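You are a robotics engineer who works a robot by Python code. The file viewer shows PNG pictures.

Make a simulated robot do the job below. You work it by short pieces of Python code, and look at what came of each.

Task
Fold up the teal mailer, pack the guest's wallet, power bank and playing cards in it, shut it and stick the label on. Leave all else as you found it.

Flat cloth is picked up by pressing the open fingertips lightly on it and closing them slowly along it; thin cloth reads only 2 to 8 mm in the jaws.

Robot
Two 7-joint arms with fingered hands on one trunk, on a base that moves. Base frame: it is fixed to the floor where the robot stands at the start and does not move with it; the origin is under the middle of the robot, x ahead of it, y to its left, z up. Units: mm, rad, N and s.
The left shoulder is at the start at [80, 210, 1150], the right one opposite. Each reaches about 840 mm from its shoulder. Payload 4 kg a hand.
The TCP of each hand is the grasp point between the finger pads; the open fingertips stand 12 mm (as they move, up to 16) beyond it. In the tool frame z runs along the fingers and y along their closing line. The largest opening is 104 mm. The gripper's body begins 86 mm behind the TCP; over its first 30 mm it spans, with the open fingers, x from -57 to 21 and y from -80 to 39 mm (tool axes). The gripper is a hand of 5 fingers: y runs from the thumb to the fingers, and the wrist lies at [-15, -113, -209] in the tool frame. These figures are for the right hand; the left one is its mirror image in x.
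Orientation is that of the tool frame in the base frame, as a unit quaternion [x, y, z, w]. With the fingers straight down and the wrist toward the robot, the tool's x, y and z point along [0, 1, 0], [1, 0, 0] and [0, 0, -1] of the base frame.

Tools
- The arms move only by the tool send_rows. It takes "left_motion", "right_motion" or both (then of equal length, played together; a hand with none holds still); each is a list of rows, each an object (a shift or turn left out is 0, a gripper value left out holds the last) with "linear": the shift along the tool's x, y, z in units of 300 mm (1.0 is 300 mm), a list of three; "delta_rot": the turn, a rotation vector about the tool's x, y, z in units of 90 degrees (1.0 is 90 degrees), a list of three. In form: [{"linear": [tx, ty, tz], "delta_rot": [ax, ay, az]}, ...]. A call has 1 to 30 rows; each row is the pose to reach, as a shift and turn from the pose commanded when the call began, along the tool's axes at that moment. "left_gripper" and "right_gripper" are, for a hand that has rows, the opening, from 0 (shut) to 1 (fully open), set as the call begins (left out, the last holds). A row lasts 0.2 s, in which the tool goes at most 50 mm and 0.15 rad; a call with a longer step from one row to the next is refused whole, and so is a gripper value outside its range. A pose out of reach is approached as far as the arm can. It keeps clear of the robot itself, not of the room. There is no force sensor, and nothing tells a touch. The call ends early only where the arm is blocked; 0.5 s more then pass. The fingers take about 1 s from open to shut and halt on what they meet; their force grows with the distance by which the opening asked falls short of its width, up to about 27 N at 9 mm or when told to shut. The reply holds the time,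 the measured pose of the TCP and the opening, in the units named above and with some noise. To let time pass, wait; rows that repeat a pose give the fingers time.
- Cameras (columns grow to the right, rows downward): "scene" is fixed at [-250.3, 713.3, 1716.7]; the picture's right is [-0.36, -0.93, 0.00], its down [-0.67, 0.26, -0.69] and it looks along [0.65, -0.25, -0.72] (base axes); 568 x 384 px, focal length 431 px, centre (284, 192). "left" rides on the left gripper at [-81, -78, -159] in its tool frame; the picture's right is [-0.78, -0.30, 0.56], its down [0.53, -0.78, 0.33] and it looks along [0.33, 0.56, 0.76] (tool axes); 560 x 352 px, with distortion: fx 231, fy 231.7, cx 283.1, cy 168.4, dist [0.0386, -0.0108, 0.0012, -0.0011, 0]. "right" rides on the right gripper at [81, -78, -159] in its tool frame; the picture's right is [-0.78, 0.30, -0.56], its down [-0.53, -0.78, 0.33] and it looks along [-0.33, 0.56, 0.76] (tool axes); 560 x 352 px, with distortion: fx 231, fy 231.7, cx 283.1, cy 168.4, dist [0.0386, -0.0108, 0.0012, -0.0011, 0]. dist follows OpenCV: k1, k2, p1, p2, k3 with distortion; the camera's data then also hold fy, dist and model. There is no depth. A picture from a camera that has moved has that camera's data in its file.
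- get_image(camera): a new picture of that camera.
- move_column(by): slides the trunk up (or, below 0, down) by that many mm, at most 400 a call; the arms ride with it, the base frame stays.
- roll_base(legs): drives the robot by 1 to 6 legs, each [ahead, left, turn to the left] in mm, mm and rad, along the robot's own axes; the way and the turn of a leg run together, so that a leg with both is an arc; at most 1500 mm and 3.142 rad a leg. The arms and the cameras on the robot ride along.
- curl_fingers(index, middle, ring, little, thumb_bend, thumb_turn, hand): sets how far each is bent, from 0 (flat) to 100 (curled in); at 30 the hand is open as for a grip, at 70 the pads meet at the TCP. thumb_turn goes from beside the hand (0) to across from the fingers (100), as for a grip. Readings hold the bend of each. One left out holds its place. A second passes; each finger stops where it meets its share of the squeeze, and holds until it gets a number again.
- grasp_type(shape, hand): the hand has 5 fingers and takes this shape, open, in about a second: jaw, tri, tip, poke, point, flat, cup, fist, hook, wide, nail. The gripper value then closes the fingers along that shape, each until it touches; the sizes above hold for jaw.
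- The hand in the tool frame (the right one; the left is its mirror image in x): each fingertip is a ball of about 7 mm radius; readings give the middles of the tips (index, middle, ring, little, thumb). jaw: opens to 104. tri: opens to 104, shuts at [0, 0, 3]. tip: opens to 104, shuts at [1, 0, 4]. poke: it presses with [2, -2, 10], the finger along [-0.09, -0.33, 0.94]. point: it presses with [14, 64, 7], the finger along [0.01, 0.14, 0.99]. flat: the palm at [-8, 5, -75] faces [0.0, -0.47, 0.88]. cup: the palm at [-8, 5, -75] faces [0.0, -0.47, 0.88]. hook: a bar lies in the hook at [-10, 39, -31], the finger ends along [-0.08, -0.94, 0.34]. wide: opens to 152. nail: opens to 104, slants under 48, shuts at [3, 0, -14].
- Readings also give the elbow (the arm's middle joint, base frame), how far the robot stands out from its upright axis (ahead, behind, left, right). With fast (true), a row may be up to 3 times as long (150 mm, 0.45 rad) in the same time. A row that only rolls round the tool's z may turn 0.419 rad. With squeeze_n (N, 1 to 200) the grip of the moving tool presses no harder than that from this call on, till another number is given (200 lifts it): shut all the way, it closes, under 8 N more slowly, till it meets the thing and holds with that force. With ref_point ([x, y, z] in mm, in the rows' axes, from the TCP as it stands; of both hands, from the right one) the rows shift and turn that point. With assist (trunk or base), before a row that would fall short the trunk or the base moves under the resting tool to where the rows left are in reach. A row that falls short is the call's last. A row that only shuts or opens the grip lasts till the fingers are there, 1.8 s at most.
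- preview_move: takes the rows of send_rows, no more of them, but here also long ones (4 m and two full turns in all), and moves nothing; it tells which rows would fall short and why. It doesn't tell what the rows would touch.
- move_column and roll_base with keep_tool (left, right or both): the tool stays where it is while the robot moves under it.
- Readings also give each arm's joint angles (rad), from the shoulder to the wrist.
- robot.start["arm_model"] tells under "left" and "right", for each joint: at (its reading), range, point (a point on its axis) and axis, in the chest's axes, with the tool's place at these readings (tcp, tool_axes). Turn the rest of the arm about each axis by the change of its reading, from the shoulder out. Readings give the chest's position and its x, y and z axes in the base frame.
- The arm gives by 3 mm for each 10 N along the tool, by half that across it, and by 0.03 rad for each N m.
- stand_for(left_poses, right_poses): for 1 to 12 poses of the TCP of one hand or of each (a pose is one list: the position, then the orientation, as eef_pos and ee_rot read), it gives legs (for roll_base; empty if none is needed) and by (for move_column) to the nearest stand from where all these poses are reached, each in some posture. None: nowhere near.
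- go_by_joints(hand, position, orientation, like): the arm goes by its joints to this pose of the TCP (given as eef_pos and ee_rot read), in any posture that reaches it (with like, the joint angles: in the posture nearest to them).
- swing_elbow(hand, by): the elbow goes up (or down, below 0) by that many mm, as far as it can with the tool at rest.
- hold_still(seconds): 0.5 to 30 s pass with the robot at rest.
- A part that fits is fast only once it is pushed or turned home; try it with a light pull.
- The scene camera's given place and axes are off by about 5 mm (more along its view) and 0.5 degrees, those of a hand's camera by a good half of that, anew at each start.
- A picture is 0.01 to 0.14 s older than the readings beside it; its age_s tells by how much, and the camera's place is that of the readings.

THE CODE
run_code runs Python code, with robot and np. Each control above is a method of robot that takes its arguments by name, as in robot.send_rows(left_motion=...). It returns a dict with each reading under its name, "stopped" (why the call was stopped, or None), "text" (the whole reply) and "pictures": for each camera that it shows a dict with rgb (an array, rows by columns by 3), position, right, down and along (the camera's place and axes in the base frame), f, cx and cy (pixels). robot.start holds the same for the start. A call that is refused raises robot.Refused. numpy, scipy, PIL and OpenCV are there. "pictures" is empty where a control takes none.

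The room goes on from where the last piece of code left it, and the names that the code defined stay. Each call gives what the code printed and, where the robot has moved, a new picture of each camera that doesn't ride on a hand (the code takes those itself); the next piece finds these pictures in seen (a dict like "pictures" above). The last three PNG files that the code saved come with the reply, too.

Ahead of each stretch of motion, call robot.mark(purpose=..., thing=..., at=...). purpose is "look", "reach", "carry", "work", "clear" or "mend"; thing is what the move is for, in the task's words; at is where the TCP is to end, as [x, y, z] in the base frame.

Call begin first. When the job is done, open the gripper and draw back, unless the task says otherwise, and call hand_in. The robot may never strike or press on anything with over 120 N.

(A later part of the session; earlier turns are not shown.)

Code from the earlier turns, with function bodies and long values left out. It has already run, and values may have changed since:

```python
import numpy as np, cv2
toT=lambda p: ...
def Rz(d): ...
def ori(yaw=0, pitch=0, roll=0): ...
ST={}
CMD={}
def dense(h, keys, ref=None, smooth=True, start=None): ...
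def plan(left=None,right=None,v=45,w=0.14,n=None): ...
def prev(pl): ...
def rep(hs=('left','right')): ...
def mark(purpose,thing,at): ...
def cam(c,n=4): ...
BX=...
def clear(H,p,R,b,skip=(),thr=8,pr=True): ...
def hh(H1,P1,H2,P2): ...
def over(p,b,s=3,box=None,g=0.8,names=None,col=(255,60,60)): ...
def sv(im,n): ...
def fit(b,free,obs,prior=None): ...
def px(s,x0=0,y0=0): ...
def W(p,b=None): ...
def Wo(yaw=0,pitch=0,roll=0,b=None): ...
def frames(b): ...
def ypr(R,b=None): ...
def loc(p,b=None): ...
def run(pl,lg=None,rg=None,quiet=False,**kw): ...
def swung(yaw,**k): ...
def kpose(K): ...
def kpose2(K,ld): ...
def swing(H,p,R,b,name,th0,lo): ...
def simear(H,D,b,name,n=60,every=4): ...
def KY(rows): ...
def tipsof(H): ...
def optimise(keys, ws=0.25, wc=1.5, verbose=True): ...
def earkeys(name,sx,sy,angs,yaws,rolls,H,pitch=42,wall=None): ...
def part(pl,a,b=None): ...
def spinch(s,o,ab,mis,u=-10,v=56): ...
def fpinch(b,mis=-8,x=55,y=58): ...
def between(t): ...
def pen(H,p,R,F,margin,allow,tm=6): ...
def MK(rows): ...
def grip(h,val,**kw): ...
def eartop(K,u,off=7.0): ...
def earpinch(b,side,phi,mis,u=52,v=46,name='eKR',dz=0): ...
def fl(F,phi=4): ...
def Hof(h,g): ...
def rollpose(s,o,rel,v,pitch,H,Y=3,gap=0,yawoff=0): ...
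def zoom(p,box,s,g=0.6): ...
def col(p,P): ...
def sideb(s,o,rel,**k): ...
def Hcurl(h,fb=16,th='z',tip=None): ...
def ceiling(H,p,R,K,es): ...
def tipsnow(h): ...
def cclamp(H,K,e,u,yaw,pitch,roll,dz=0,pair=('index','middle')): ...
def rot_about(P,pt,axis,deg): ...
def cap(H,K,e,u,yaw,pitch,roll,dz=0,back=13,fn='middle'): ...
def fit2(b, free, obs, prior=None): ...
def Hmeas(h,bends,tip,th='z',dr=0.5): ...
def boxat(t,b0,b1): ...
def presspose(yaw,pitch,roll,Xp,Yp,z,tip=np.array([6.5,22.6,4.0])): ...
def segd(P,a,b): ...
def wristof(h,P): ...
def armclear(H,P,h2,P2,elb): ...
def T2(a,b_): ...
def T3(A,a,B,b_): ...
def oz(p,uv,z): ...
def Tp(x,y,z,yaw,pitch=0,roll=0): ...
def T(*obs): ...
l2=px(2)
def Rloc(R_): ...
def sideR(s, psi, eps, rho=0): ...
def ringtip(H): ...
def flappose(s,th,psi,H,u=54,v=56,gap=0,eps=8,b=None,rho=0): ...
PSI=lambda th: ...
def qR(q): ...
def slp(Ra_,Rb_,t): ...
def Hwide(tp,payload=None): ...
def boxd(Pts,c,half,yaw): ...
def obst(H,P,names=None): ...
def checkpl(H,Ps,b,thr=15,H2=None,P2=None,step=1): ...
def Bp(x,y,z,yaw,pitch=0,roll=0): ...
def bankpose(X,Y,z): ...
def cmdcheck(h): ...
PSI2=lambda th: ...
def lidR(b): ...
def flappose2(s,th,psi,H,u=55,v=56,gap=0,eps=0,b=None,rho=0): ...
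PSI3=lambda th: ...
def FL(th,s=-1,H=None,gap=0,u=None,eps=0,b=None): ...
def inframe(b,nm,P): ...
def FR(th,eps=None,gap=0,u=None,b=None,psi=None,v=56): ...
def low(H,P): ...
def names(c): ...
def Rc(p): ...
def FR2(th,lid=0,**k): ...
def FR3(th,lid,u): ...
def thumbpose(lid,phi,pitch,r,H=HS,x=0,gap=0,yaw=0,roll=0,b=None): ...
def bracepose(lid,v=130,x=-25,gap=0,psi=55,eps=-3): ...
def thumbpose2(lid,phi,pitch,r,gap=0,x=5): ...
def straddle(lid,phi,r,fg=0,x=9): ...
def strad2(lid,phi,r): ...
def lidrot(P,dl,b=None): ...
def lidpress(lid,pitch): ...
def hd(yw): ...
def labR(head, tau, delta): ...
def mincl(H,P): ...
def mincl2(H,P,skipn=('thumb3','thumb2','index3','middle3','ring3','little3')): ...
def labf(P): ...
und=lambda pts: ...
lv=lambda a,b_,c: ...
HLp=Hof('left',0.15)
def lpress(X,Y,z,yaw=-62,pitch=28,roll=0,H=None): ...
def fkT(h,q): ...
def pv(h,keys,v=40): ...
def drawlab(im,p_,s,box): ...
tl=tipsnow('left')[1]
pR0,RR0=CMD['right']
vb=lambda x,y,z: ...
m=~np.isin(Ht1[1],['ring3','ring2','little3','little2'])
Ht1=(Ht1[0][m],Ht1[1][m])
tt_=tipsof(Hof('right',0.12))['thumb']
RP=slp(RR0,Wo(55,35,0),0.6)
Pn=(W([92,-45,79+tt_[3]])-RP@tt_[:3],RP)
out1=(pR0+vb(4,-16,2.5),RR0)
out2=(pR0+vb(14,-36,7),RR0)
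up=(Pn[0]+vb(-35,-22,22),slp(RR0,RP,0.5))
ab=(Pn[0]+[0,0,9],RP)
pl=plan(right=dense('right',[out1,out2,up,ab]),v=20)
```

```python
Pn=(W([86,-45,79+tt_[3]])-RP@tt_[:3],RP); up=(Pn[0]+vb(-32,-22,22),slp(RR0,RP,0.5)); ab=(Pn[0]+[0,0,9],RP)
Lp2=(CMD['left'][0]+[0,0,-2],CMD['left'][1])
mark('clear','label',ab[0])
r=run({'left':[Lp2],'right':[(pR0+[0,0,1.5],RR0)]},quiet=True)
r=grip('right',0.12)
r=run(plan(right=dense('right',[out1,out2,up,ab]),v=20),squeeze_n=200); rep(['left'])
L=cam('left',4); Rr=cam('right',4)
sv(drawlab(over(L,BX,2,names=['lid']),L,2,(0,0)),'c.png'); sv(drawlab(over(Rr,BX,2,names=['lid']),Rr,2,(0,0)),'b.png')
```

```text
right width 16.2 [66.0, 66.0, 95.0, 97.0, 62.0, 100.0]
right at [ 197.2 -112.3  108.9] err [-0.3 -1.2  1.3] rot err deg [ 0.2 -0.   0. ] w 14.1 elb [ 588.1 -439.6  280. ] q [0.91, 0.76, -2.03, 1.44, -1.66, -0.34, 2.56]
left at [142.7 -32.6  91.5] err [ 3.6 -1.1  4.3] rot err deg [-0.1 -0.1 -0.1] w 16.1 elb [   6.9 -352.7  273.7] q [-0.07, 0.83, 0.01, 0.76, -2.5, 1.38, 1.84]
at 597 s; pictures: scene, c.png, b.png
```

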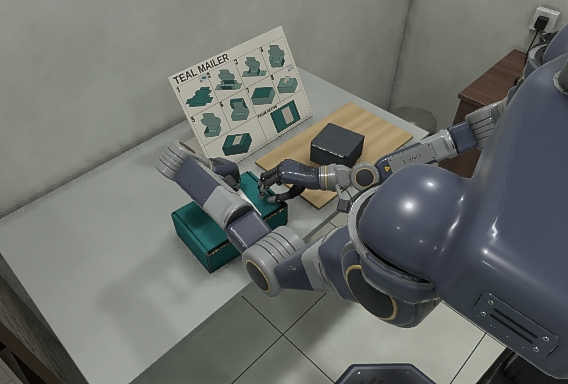

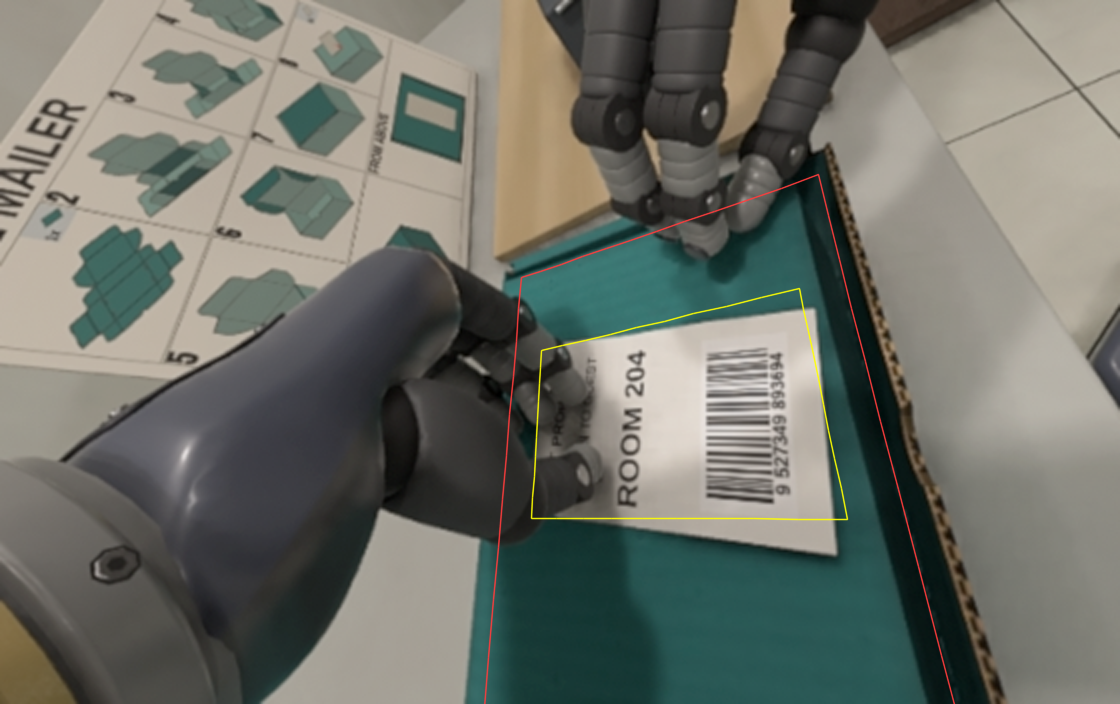

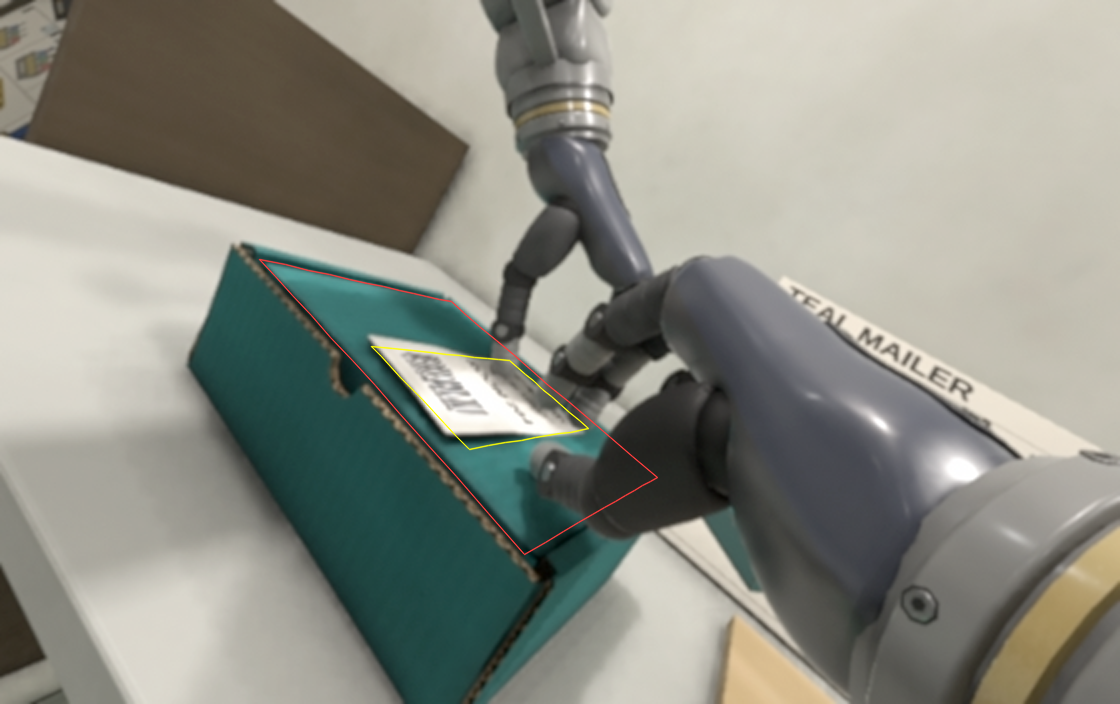

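```python
L=cam('left',8); Rr=cam('right',8)
sv(zoom(L,(240,70,480,300),5),'a.png'); sv(zoom(Rr,(170,150,320,240),8),'b.png')
for nm,a,c in [('NL',(837,555),(369,336)),('NR',(815,308),(446,433))]:
    P,e=T((L,l2(*a)),(Rr,l2(*c))); print(nm,loc(P).round(1),e)
for uv in [(837,555),(815,308),(640,528),(640,331),(580,521),(585,342)]: print(uv,loc(oz(L,l2(*uv),81)).round(1))
print('lid front edge',[loc(oz(L,l2(*uv),80)).round(1) for uv in [(925,700),(803,200)]],'back',[loc(oz(L,l2(*uv),81)).round(1) for uv in [(466,700),(511,275)]])
```

```text
NL [-27.5 -52.   81.9] [0.1 0.1]
NR [ 49.  -60.7  82. ] [0.8 0.8]
(837, 555) [-27.5 -52.   81. ]
(815, 308) [ 50.1 -60.   81. ]
(640, 528) [-21.3   9.9  81. ]
(640, 331) [57.   6.7 81. ]
(580, 521) [-19.  36.  81.]
(585, 342) [58.1 34.9 81. ]
lid front edge [array([-58.5, -64.6,  80. ]), array([ 96.7, -63.5,  80. ])] back [array([-83.2,  87.9,  81. ]), array([111. ,  85.9,  81. ])]
at 597 s; pictures: a.png, b.png
```

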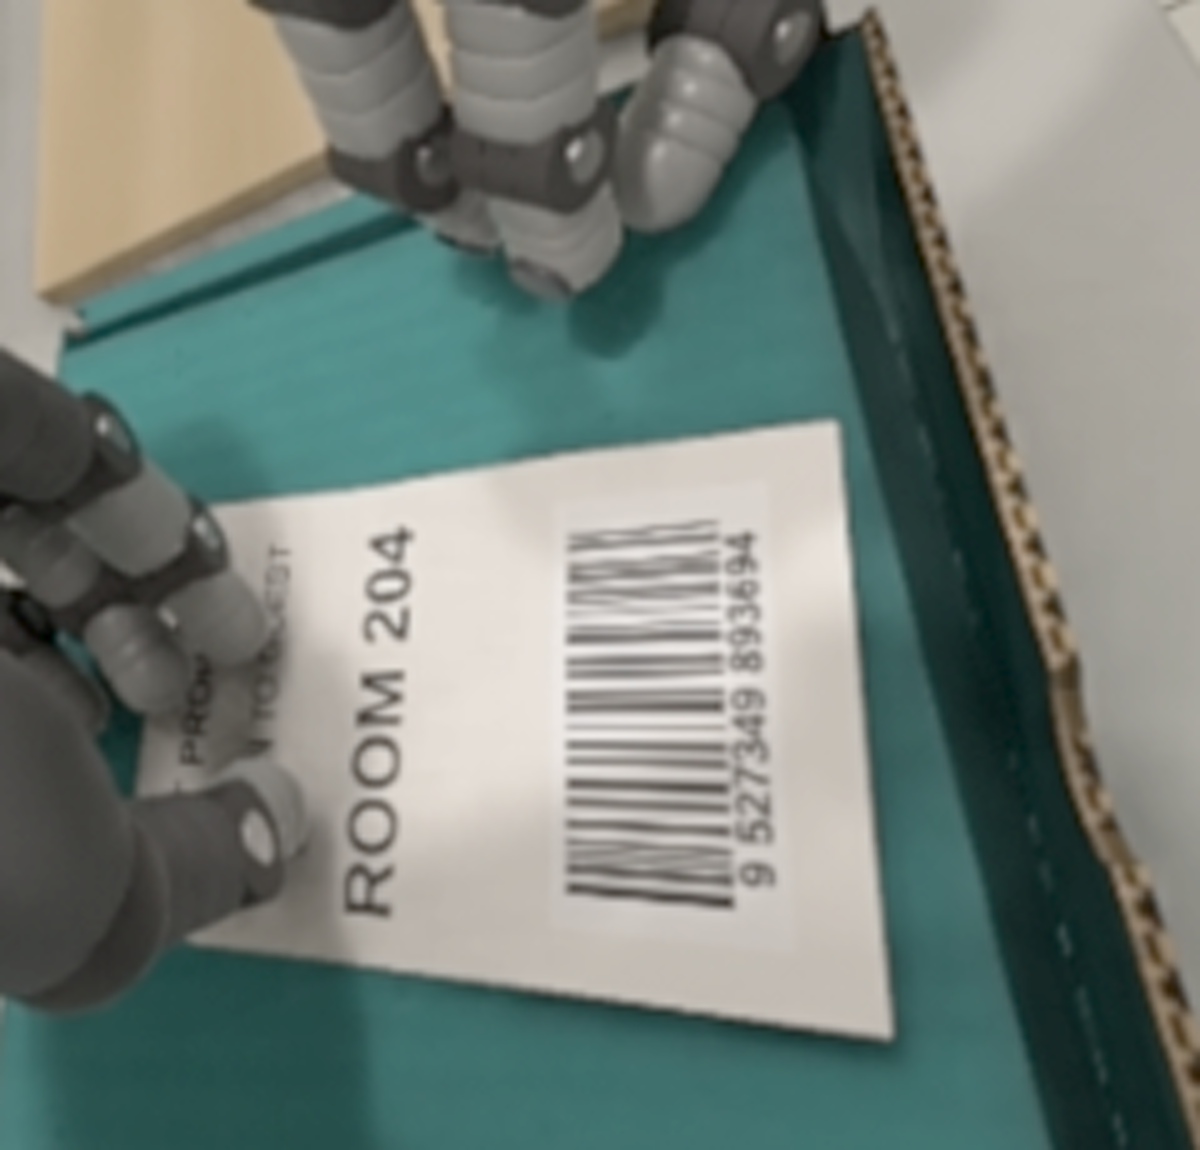

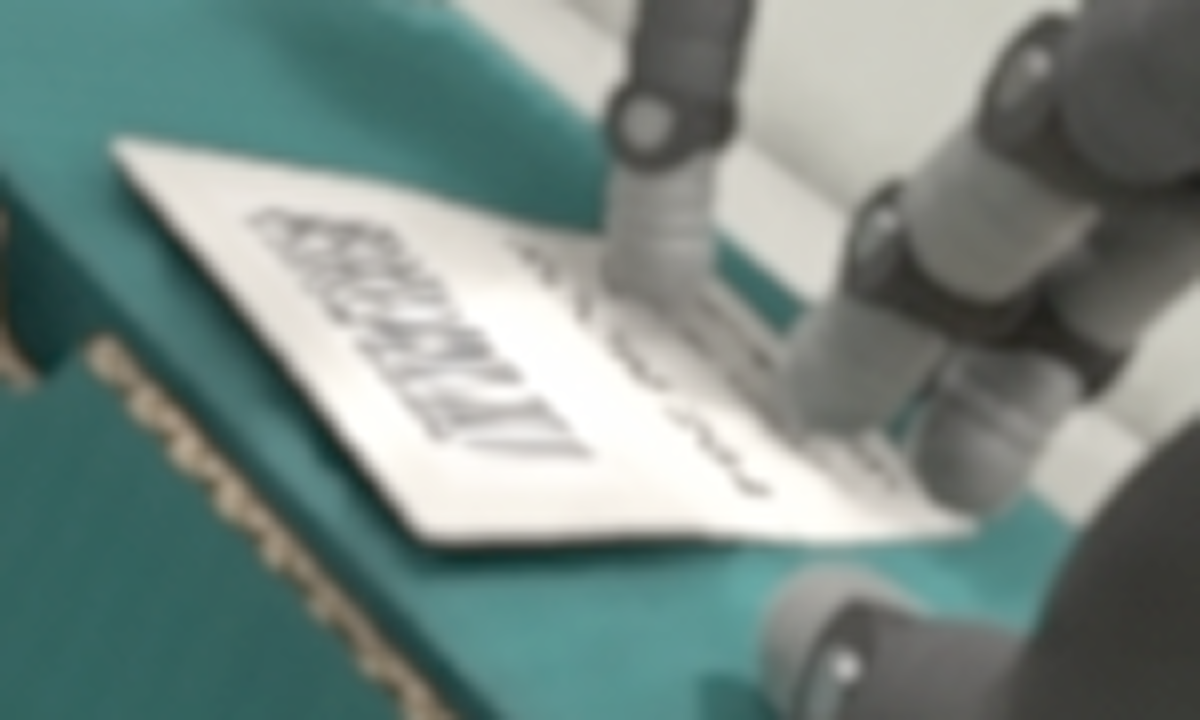

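```python
S=cam('scene',8)
sv(over(Rr,BX,5,(85,110,345,320),names=['lid','F']),'a.png'); sv(over(L,BX,4,(225,60,510,352),names=['lid','F']),'b.png'); sv(over(S,BX,8,(165,160,300,285),names=['lid','F','oL']),'c.png')
```

```text
at 597 s; pictures: a.png, b.png, c.png
```

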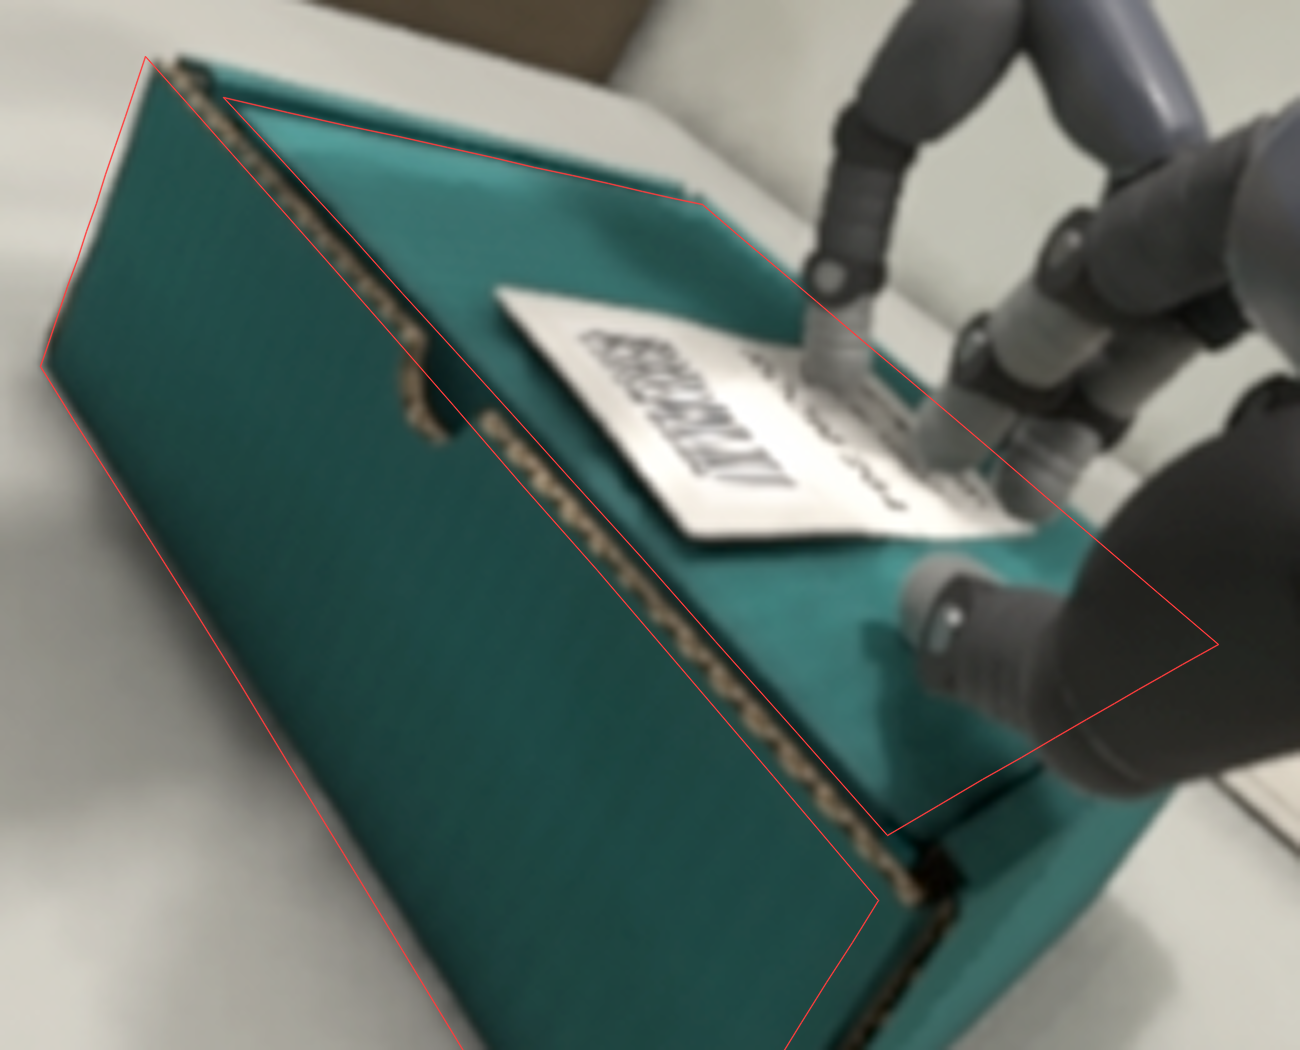

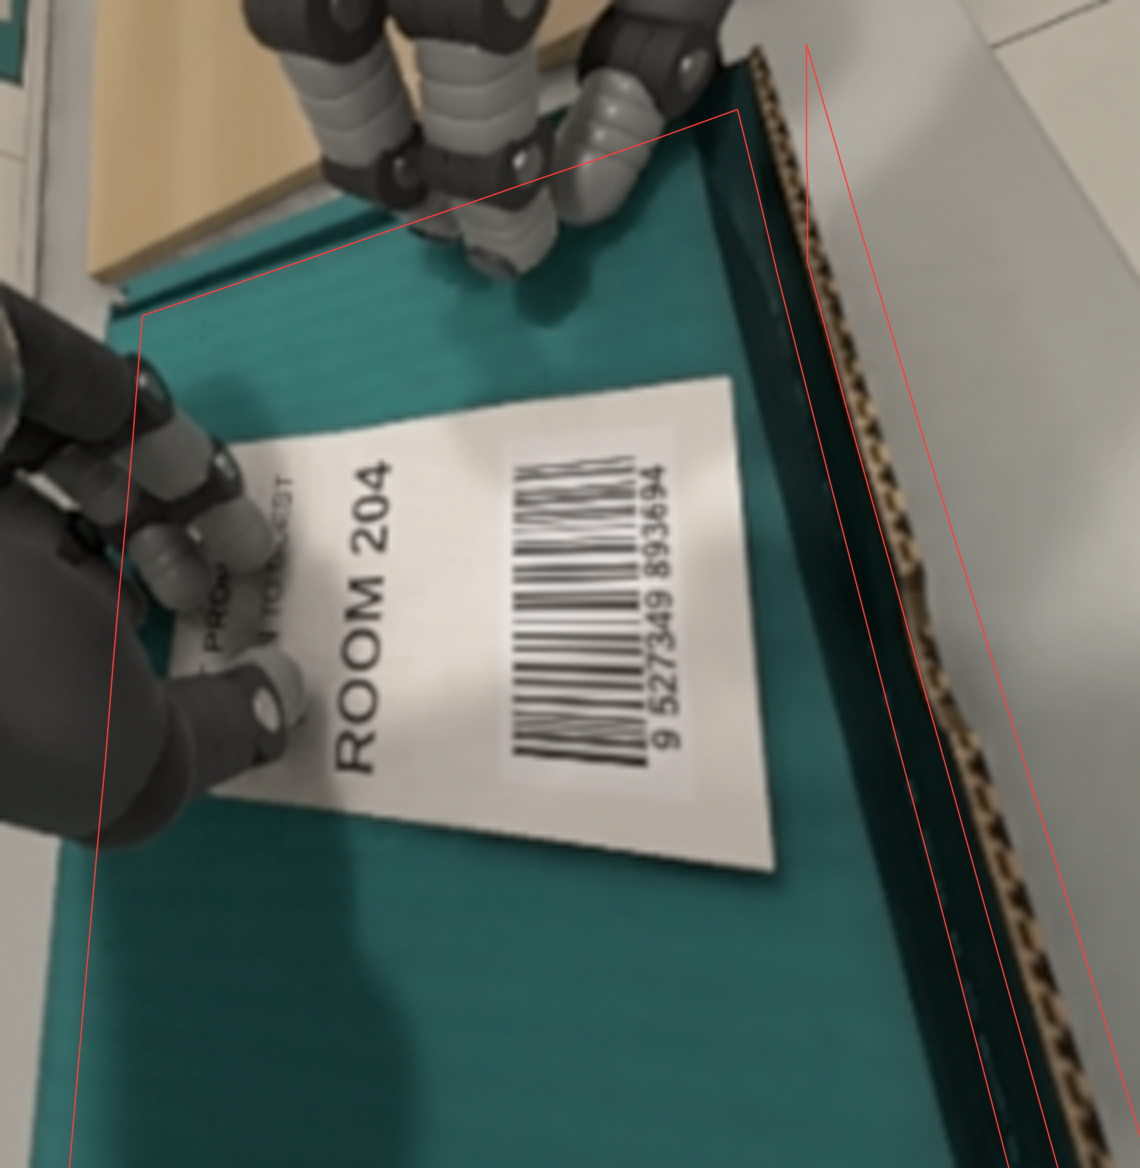

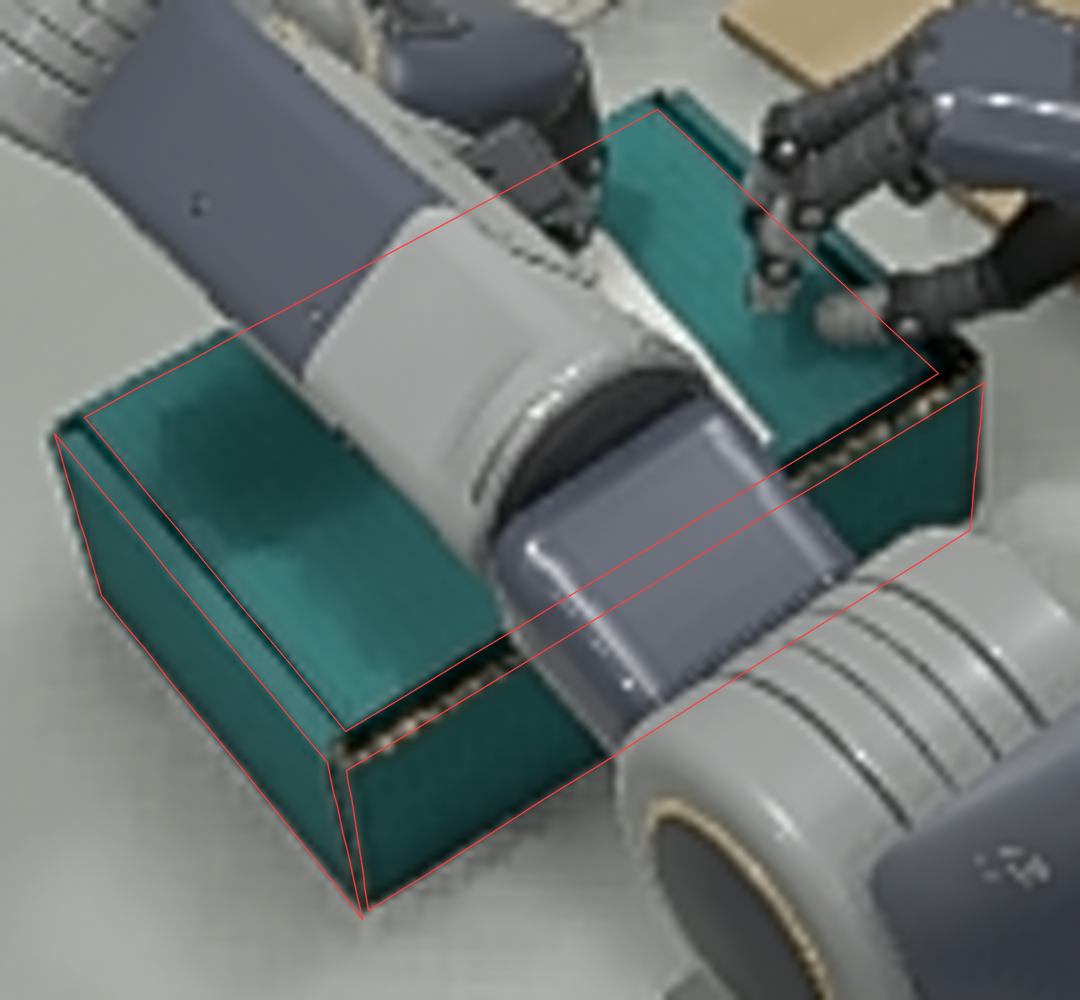

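```python
r5=px(5,85,110); l4=px(4,225,60); s8=px(8,165,160)
oR=[(Rr,'lid',(-107.5,149),r5(240,108)),(Rr,'lid',(-107.5,0),r5(700,201)),(Rr,'lid',(107.5,149),r5(915,842)),(Rr,'F',(115,79),r5(160,62)),(Rr,'F',(-115,79),r5(916,900)),(Rr,'floor',(-118,-76.5),r5(48,360))]
oL=[(L,'lid',(107.5,0),l4(110,322)),(L,'F',(-115,79),l4(757,47)),(L,'F',(0,79),l4(935,650))]
oS=[(S,'floor',(-118,-76.5),s8(362,905)),(S,'lid',(-107.5,149),s8(342,726)),(S,'lid',(107.5,0),s8(652,98)),(S,'F',(115,79),s8(340,760)),(S,'F',(-115,79),s8(982,372)),(S,'oL',(76.5,79.5),s8(48,428))]
bR=fit(BX,['x','y','yaw','lid'],oR); bS=fit(BX,['x','y','yaw','lid'],oS); bA=fit(BX,['x','y','yaw','lid'],oR+oL+oS)
def onlid(b,p_,uv,h=1.2):
    F_=frames(b)['lid']; o=toT(p_['position']); q=oz(p_,uv,80); n_=F_[:3,2]; t=((F_[:3,3]-h*n_-o)@n_)/((q-o)@n_); return inframe(b,'floor',o+t*(q-o))[0]
print('R far-right',onlid(bR,Rr,r5(1037,531)).round(1),'mid right',onlid(bR,Rr,r5(940,538)).round(1))
for uv in [(207,794),(340,813),(235,442),(345,431),(168,678),(176,620)]: print('L',uv,onlid(bA,L,l4(*uv)).round(1))
for nm,a,c in [('NL',(775,872),(493,289)),('NR',(730,376),(695,540))]:
    P,e=T((L,l4(*a)),(Rr,r5(*c))); print(nm,inframe(bA,'floor',P).round(1),e)
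print('L lid front',[onlid(bA,L,l4(*uv),0.9).round(1) for uv in [(955,1165),(700,165)]],'back',[onlid(bA,L,l4(*uv),0.9).round(1) for uv in [(30,1165),(108,325)]])
```

```text
{'x': 122.5, 'y': -59.6, 'yaw': -5.6, 'lid': 93.0} rms 0.49
{'x': 122.6, 'y': -59.4, 'yaw': -6.4, 'lid': 93.5} rms 0.3
{'x': 122.2, 'y': -58.4, 'yaw': -5.5, 'lid': 93.3} rms 0.94
R far-right [60.7 47.5 79.4] mid right [56.2  6.2 78.4]
L (207, 794) [-17.   44.8  79.2]
L (340, 813) [-21.   14.3  78.3]
L (235, 442) [61.5 39.3 79. ]
L (345, 431) [57.4 10.  78.2]
L (168, 678) [ 7.3 56.2 79.5]
L (176, 620) [20.3 54.7 79.5]
NL [[-29.6 -56.8  80.3]] [0.4 0.4]
NR [[ 47.9 -66.2  79.7]] [0.4 0.4]
L lid front [array([-61.3, -68.6,  75.6]), array([ 96.5, -68.9,  75.6])] back [array([-82.7,  84.6,  80. ]), array([108.6,  83.4,  80. ])]
at 597 s; pictures: none, as the robot has not moved
```

```python
BX.update(bA)
Pa_=(CMD['right'][0]+[0,0,-15],CMD['right'][1])
mark('reach','hold the mailer still',Pa_[0]); r=run(plan(right=dense('right',[Pa_]),v=7))
cl=W([15.6,-3.7,80]); ct=W([20.5,1.5,80]); pL,RLf=CMD['left']
keys=[(cl+(ct-cl)*f_+Rz(6.5*f_)@(pL-cl),Rz(6.5*f_)@RLf) for f_ in (0.33,0.67,1.0)]
mark('mend','label',keys[-1][0]); r=run({'left':keys}); rep(['right'])
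L=cam('left',8); Rr=cam('right',8)
sv(over(Rr,BX,5,(85,110,345,320),names=['lid','F']),'a.png'); sv(drawlab(over(L,BX,4,(225,60,510,352),names=['lid','F']),L,4,(225,60)),'b.png')
```

```text
right at [ 198.3 -111.5   95.7] err [ 0.8 -0.4  3.1] rot err deg [0.3 0.1 0. ] w 14.0 elb [ 585.9 -433.2  285.8] q [0.87, 0.77, -2.05, 1.4, -1.7, -0.39, 2.64]
left at [142.9 -28.1  91.7] err [ 2.1 -1.3  4.5] rot err deg [ 0.   0.1 -0. ] w 16.6 elb [   5.2 -358.1  267.6] q [-0.08, 0.79, 0.01, 0.81, -2.53, 1.32, 1.95]
right at [ 198.5 -111.5   95.9] err [ 1.  -0.4  3.3] rot err deg [ 0.3 -0.1 -0. ] w 12.5 elb [ 586.2 -432.2  282.5] q [0.87, 0.77, -2.05, 1.4, -1.7, -0.39, 2.64]
at 598 s; pictures: scene, a.png, b.png
```

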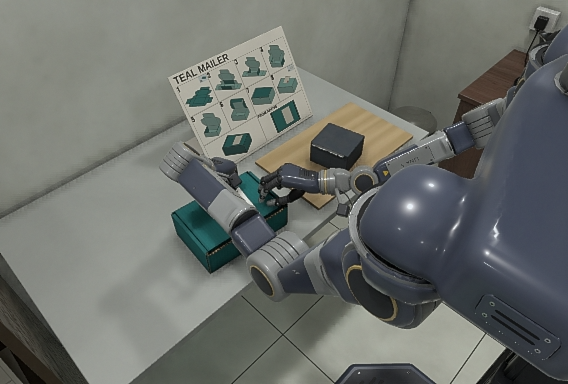

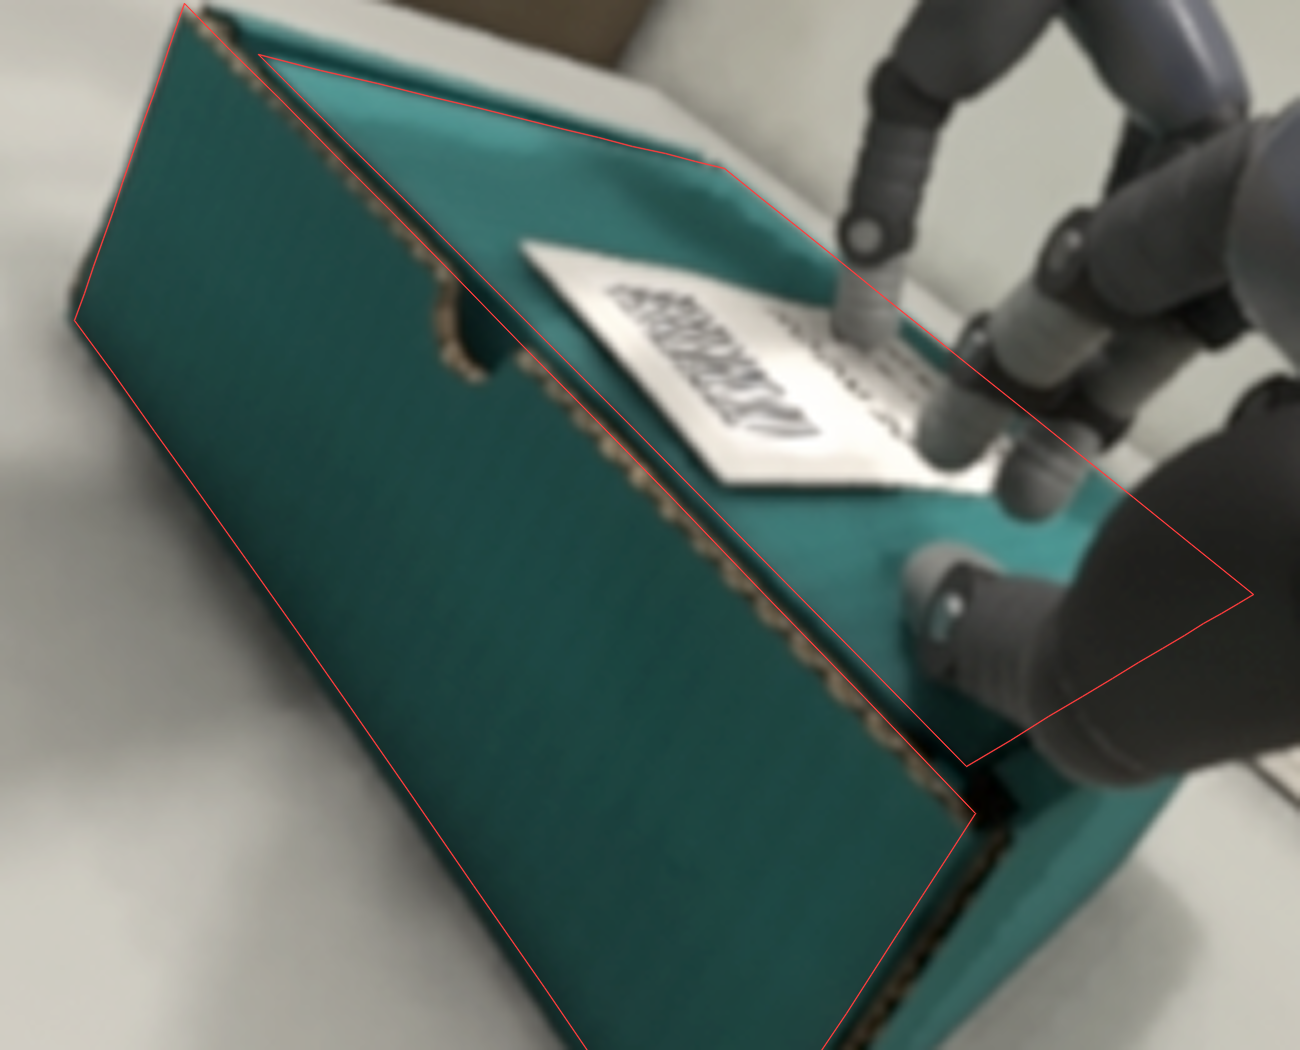

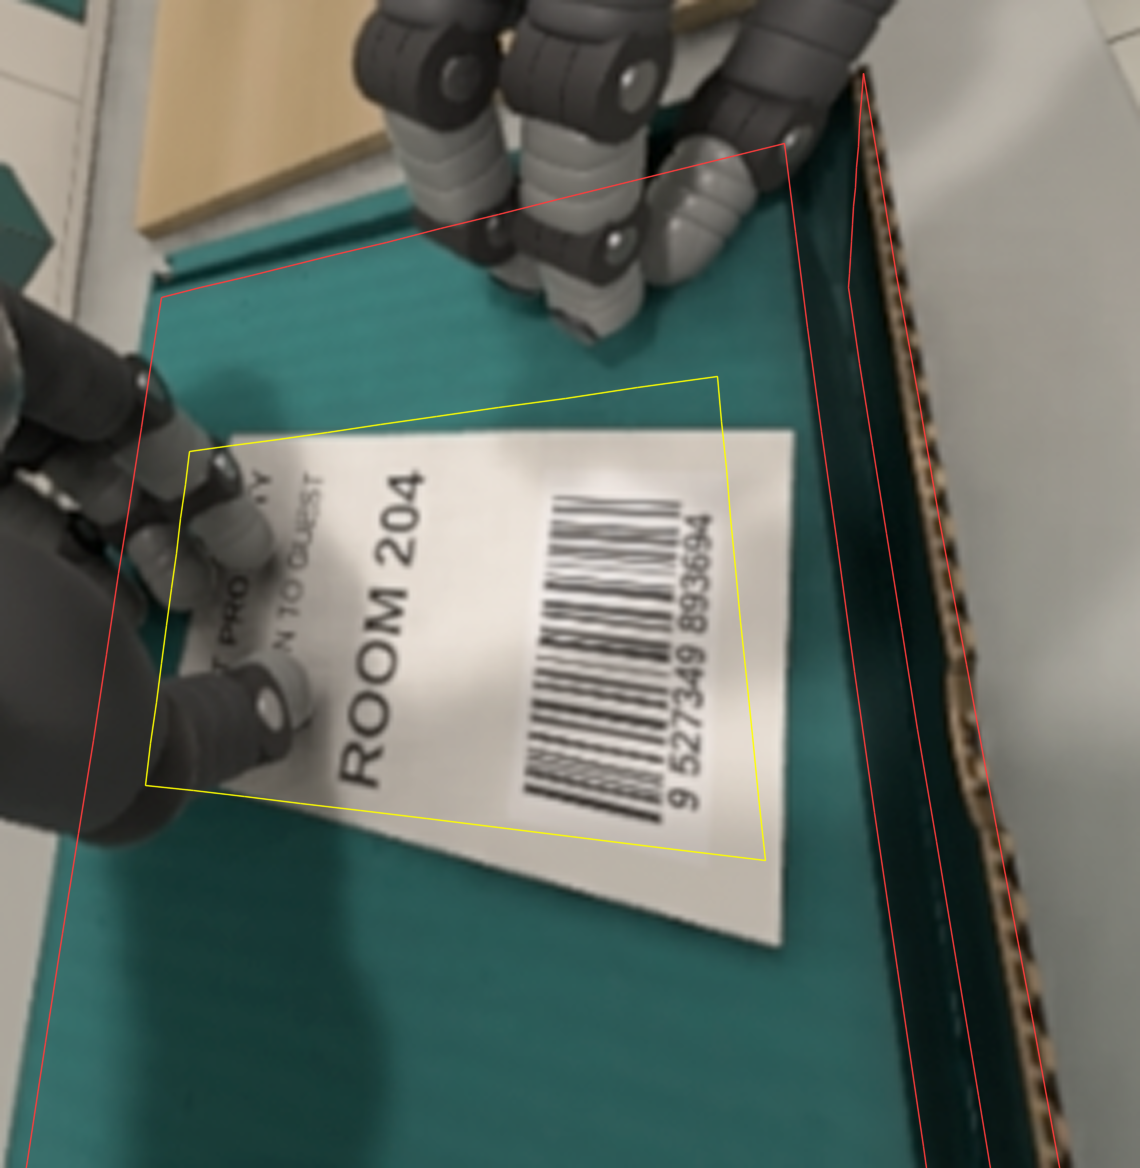

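```python
pL,RLf=CMD['left']
P1=(pL+vb(-8,-83,-2.0),RLf)
print([loc(P1[0]+RLf@q+[2,0,0]).round(0) for q in tl[[0,1,4]]])
pl=plan(left=dense('left',[P1]),v=10); n_=len(pl['left']); print(n_)
pR_=(CMD['right'][0]+[0,0,-1.2],CMD['right'][1]); pl['right']=[pR_]*n_
hm=min(hh(Ht1,pR_,HLp,P)[0] for P in pl['left']); print(hm); prev(pl); assert hm>12
mark('work','label',P1[0]); r=run(pl)
L=cam('left',6); Rr=cam('right',6)
sv(over(Rr,BX,5,(85,110,345,320),names=['lid','F']),'a.png'); sv(over(L,BX,2,names=['lid','F']),'b.png')
```

```text
[array([ 27., -49.,  83.]), array([ 19., -33.,  83.]), array([ -2., -57.,  83.])]
10
17
preview 10 rows: every row is in reach
left fingertips at the last pose, as now bent (base frame): [[418.0, 545.0, 925.0], [430.0, 558.0, 925.0], [442.0, 569.0, 929.0], [453.0, 580.0, 941.0], [398.0, 571.0, 925.0]]
right fingertips at the last pose, as now bent (base frame): [[436.0, 509.0, 942.0], [452.0, 500.0, 940.0], [443.0, 442.0, 966.0], [451.0, 432.0, 969.0], [434.0, 488.0, 923.0]]
left at [ 128.7 -107.8   88.9] err [3.8 0.9 3.7] rot err deg [ 0.3  0.  -0.2] w 16.1 elb [  -5.7 -430.9  219.7] q [-0.05, 0.5, -0.0, 1.26, -2.52, 1.46, 2.02]
right at [ 198.4 -110.6   95.4] err [0.9 0.5 4. ] rot err deg [0.4 0.2 0. ] w 12.5 elb [ 587.6 -432.5  282.5] q [0.87, 0.77, -2.05, 1.4, -1.7, -0.39, 2.64]
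at 601 s; pictures: scene, a.png, b.png
```

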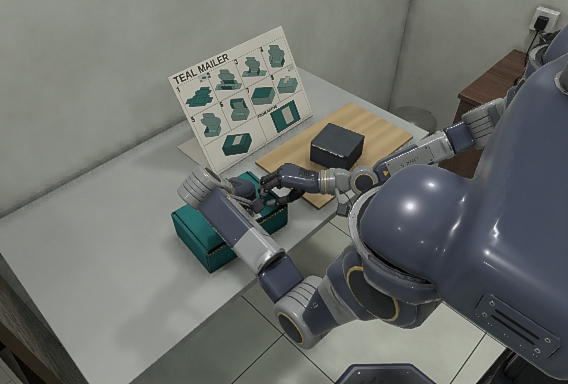

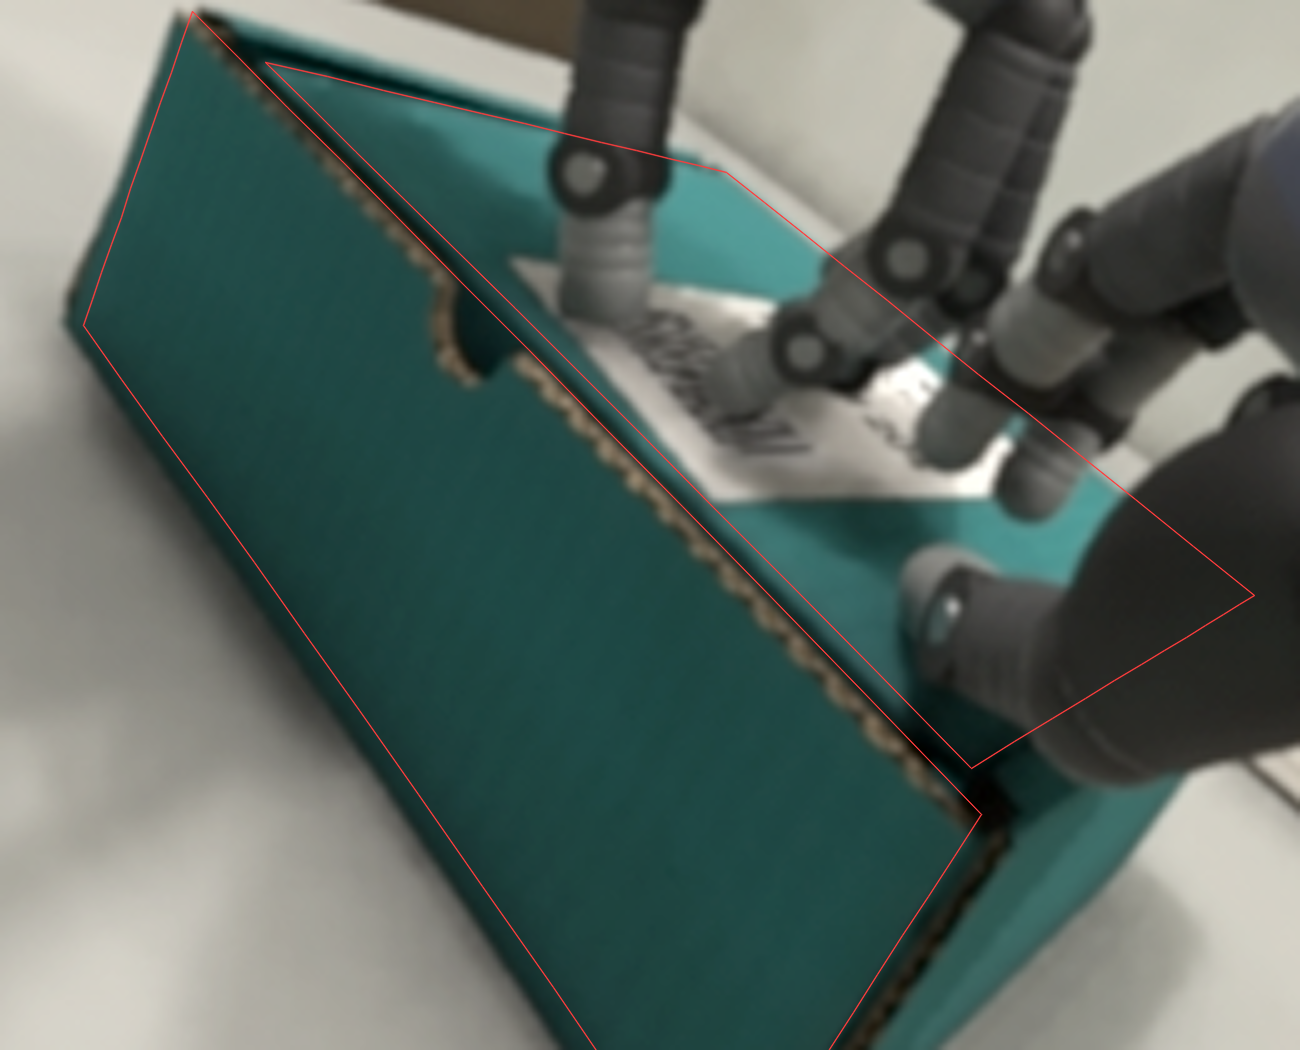

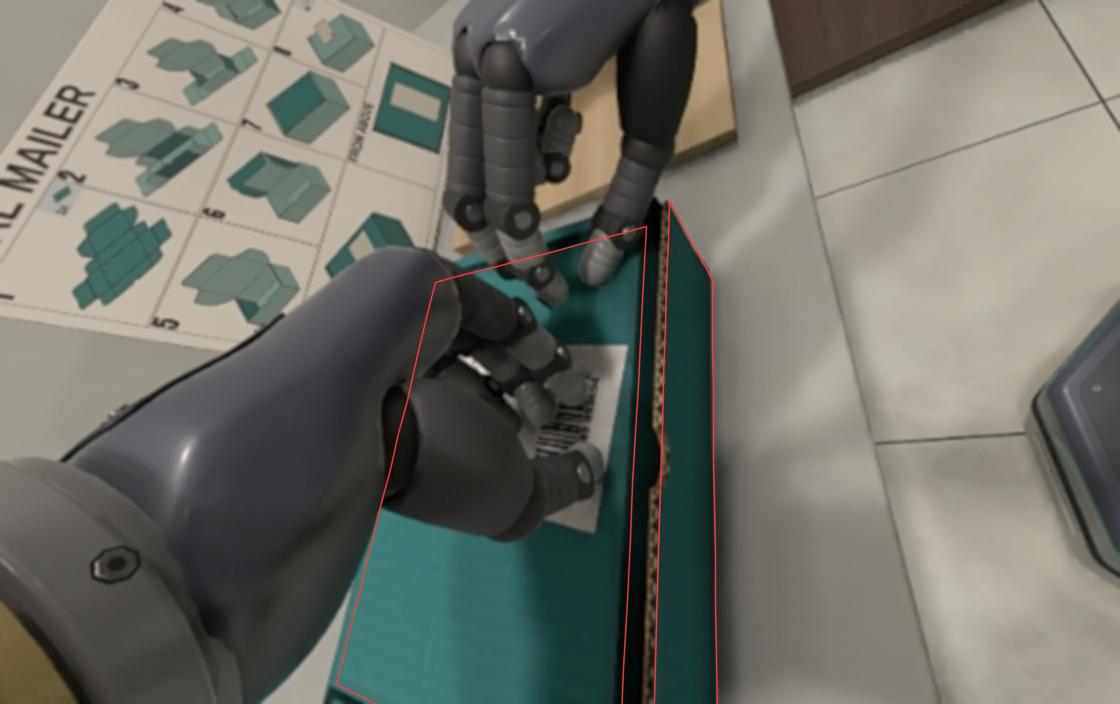

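```python
pL,RLf=CMD['left']
P1=(pL+vb(-45,-8,50),RLf)
mark('clear','label',P1[0]); r=run(plan(left=dense('left',[(pL+[0,0,14],RLf),P1]),v=22))
L=cam('left',8); Rr=cam('right',8)
sv(zoom(Rr,(170,140,320,230),8),'a.png'); sv(drawlab(over(L,BX,4,(230,90,440,330),names=['lid','F']),L,4,(230,90)),'b.png')
```

```text
left at [  81.1 -112.1  137.5] err [1.8 0.3 2.3] rot err deg [ 0.1  0.  -0.2] w 15.7 elb [ -13.5 -419.2  222.4] q [0.05, 0.54, 0.02, 1.37, -2.5, 1.65, 2.02]
at 603 s; pictures: scene, a.png, b.png
```

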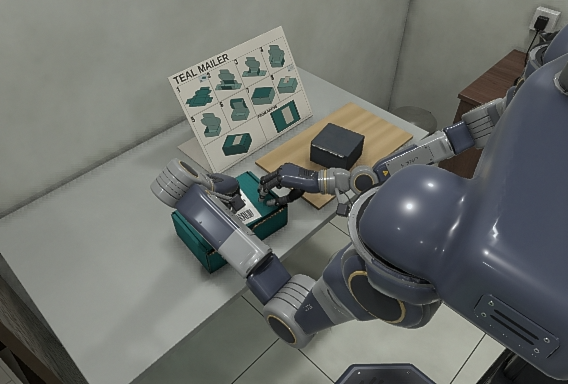

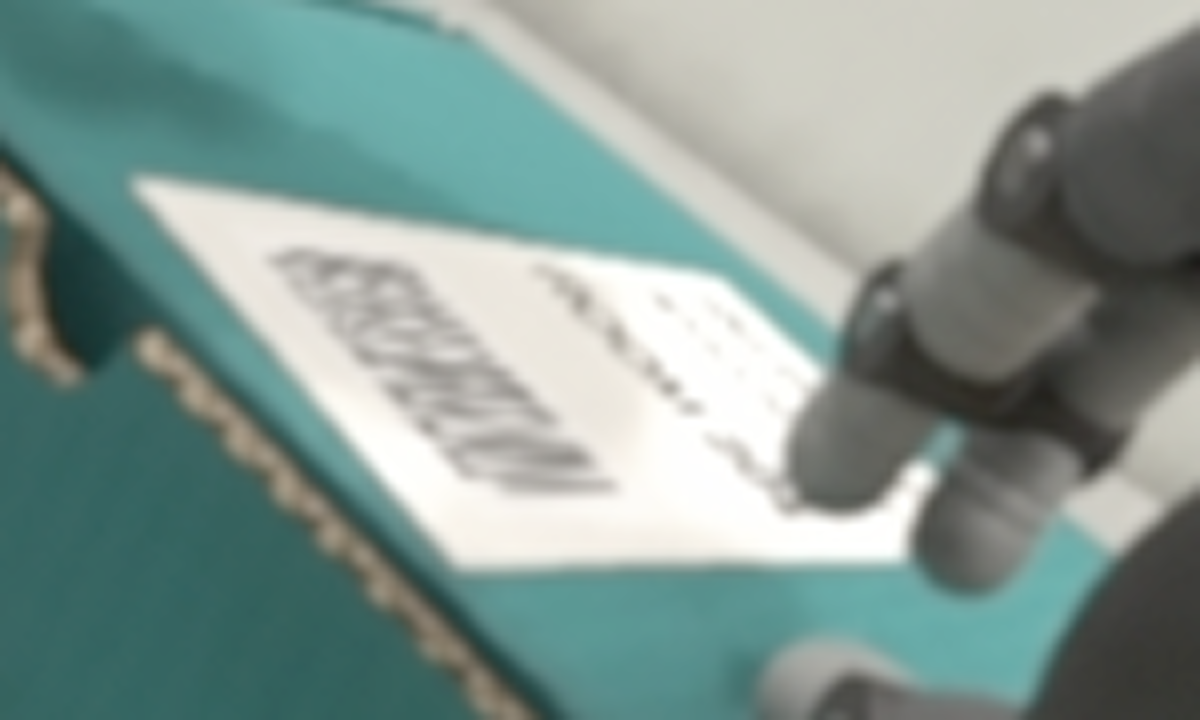

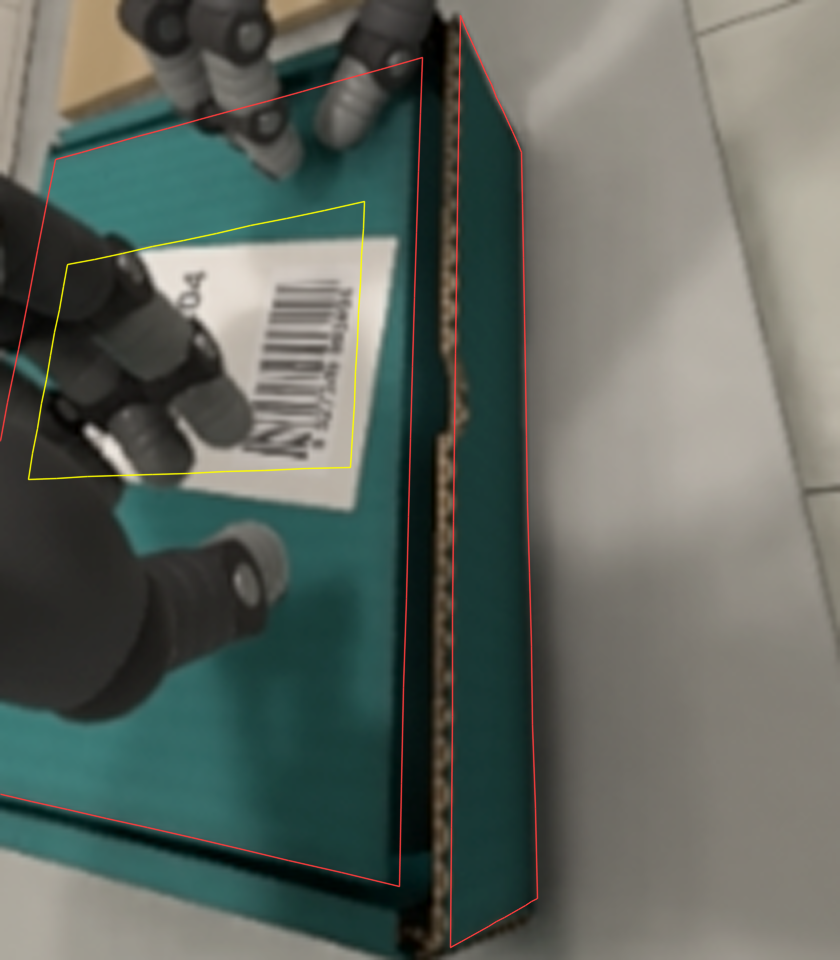

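```python
pR_,RRf=CMD['right']; pL,RLf=CMD['left']
R1=(pR_+[18,-22,62],RRf); R2=(np.array([330,-270,215.]),slp(RRf,ori(25,45,0),0.7))
L2=(np.array([-45,-235,200.]),slp(RLf,ori(-30,30,0),0.8))
Hro=Hof('right',1.0); Hlo=Hof('left',1.0)
plA=plan(right=dense('right',[(pR_+[0,0,14],RRf),R1]),v=30)
pl={'right':None}
DRr=dense('right',[R2],start=R1); DLl=dense('left',[(pL+[-45,-30,32],slp(RLf,L2[1],0.3)),L2])
plB=plan(left=DLl,right=DRr,v=40)
for A,B in zip(plB['right'],plB['left']): print(A[0].round(0),mincl(Hro,A),obst(Hro,A)['disp'],'|',B[0].round(0),mincl(Hlo,B),hh(Hro,A,Hlo,B)[0])
prev({'right':plA['right']+plB['right'],'left':[CMD['left']]*len(plA['right'])+plB['left']})
```

```text
[ 230. -151.  161.] F:47(thumb3) (183, 'wrist') | [  61. -123.  149.] F:56(thumb3) 78
[ 252. -177.  173.] F:81(thumb3) (198, 'palm') | [  35. -142.  167.] F:78(thumb3) 128
[ 274. -203.  185.] F:115(thumb3) (201, 'thumb3') | [  11. -164.  180.] F:101(index3) 176
[ 295. -229.  196.] F:150(thumb3) (201, 'thumb3') | [ -12. -189.  190.] F:117(middle3) 225
[ 317. -255.  208.] table:176(thumb3) (207, 'thumb3') | [ -34. -217.  198.] F:134(middle3) 272
[ 330. -270.  215.] table:189(thumb3) (213, 'thumb3') | [ -45. -235.  200.] F:145(middle3) 300
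preview 9 rows: right hand would fall short: row 9 (row 9: joint 1, 3 at its end (1 is at the shoulder); short by 19.0 mm and 0.017 rad; another posture of the arm reaches the last pose; with assist the robot looks for a place from which the rows are in reach)
left fingertips at the last pose, as now bent (base frame): [[240.0, 654.0, 1046.0], [244.0, 670.0, 1046.0], [247.0, 687.0, 1051.0], [246.0, 702.0, 1062.0], [213.0, 666.0, 1034.0]]
right fingertips at the last pose, as now bent (base frame): [[347.0, 323.0, 1064.0], [361.0, 311.0, 1064.0], [342.0, 257.0, 1091.0], [348.0, 246.0, 1095.0], [342.0, 302.0, 1046.0]]
at 603 s; pictures: scene
```

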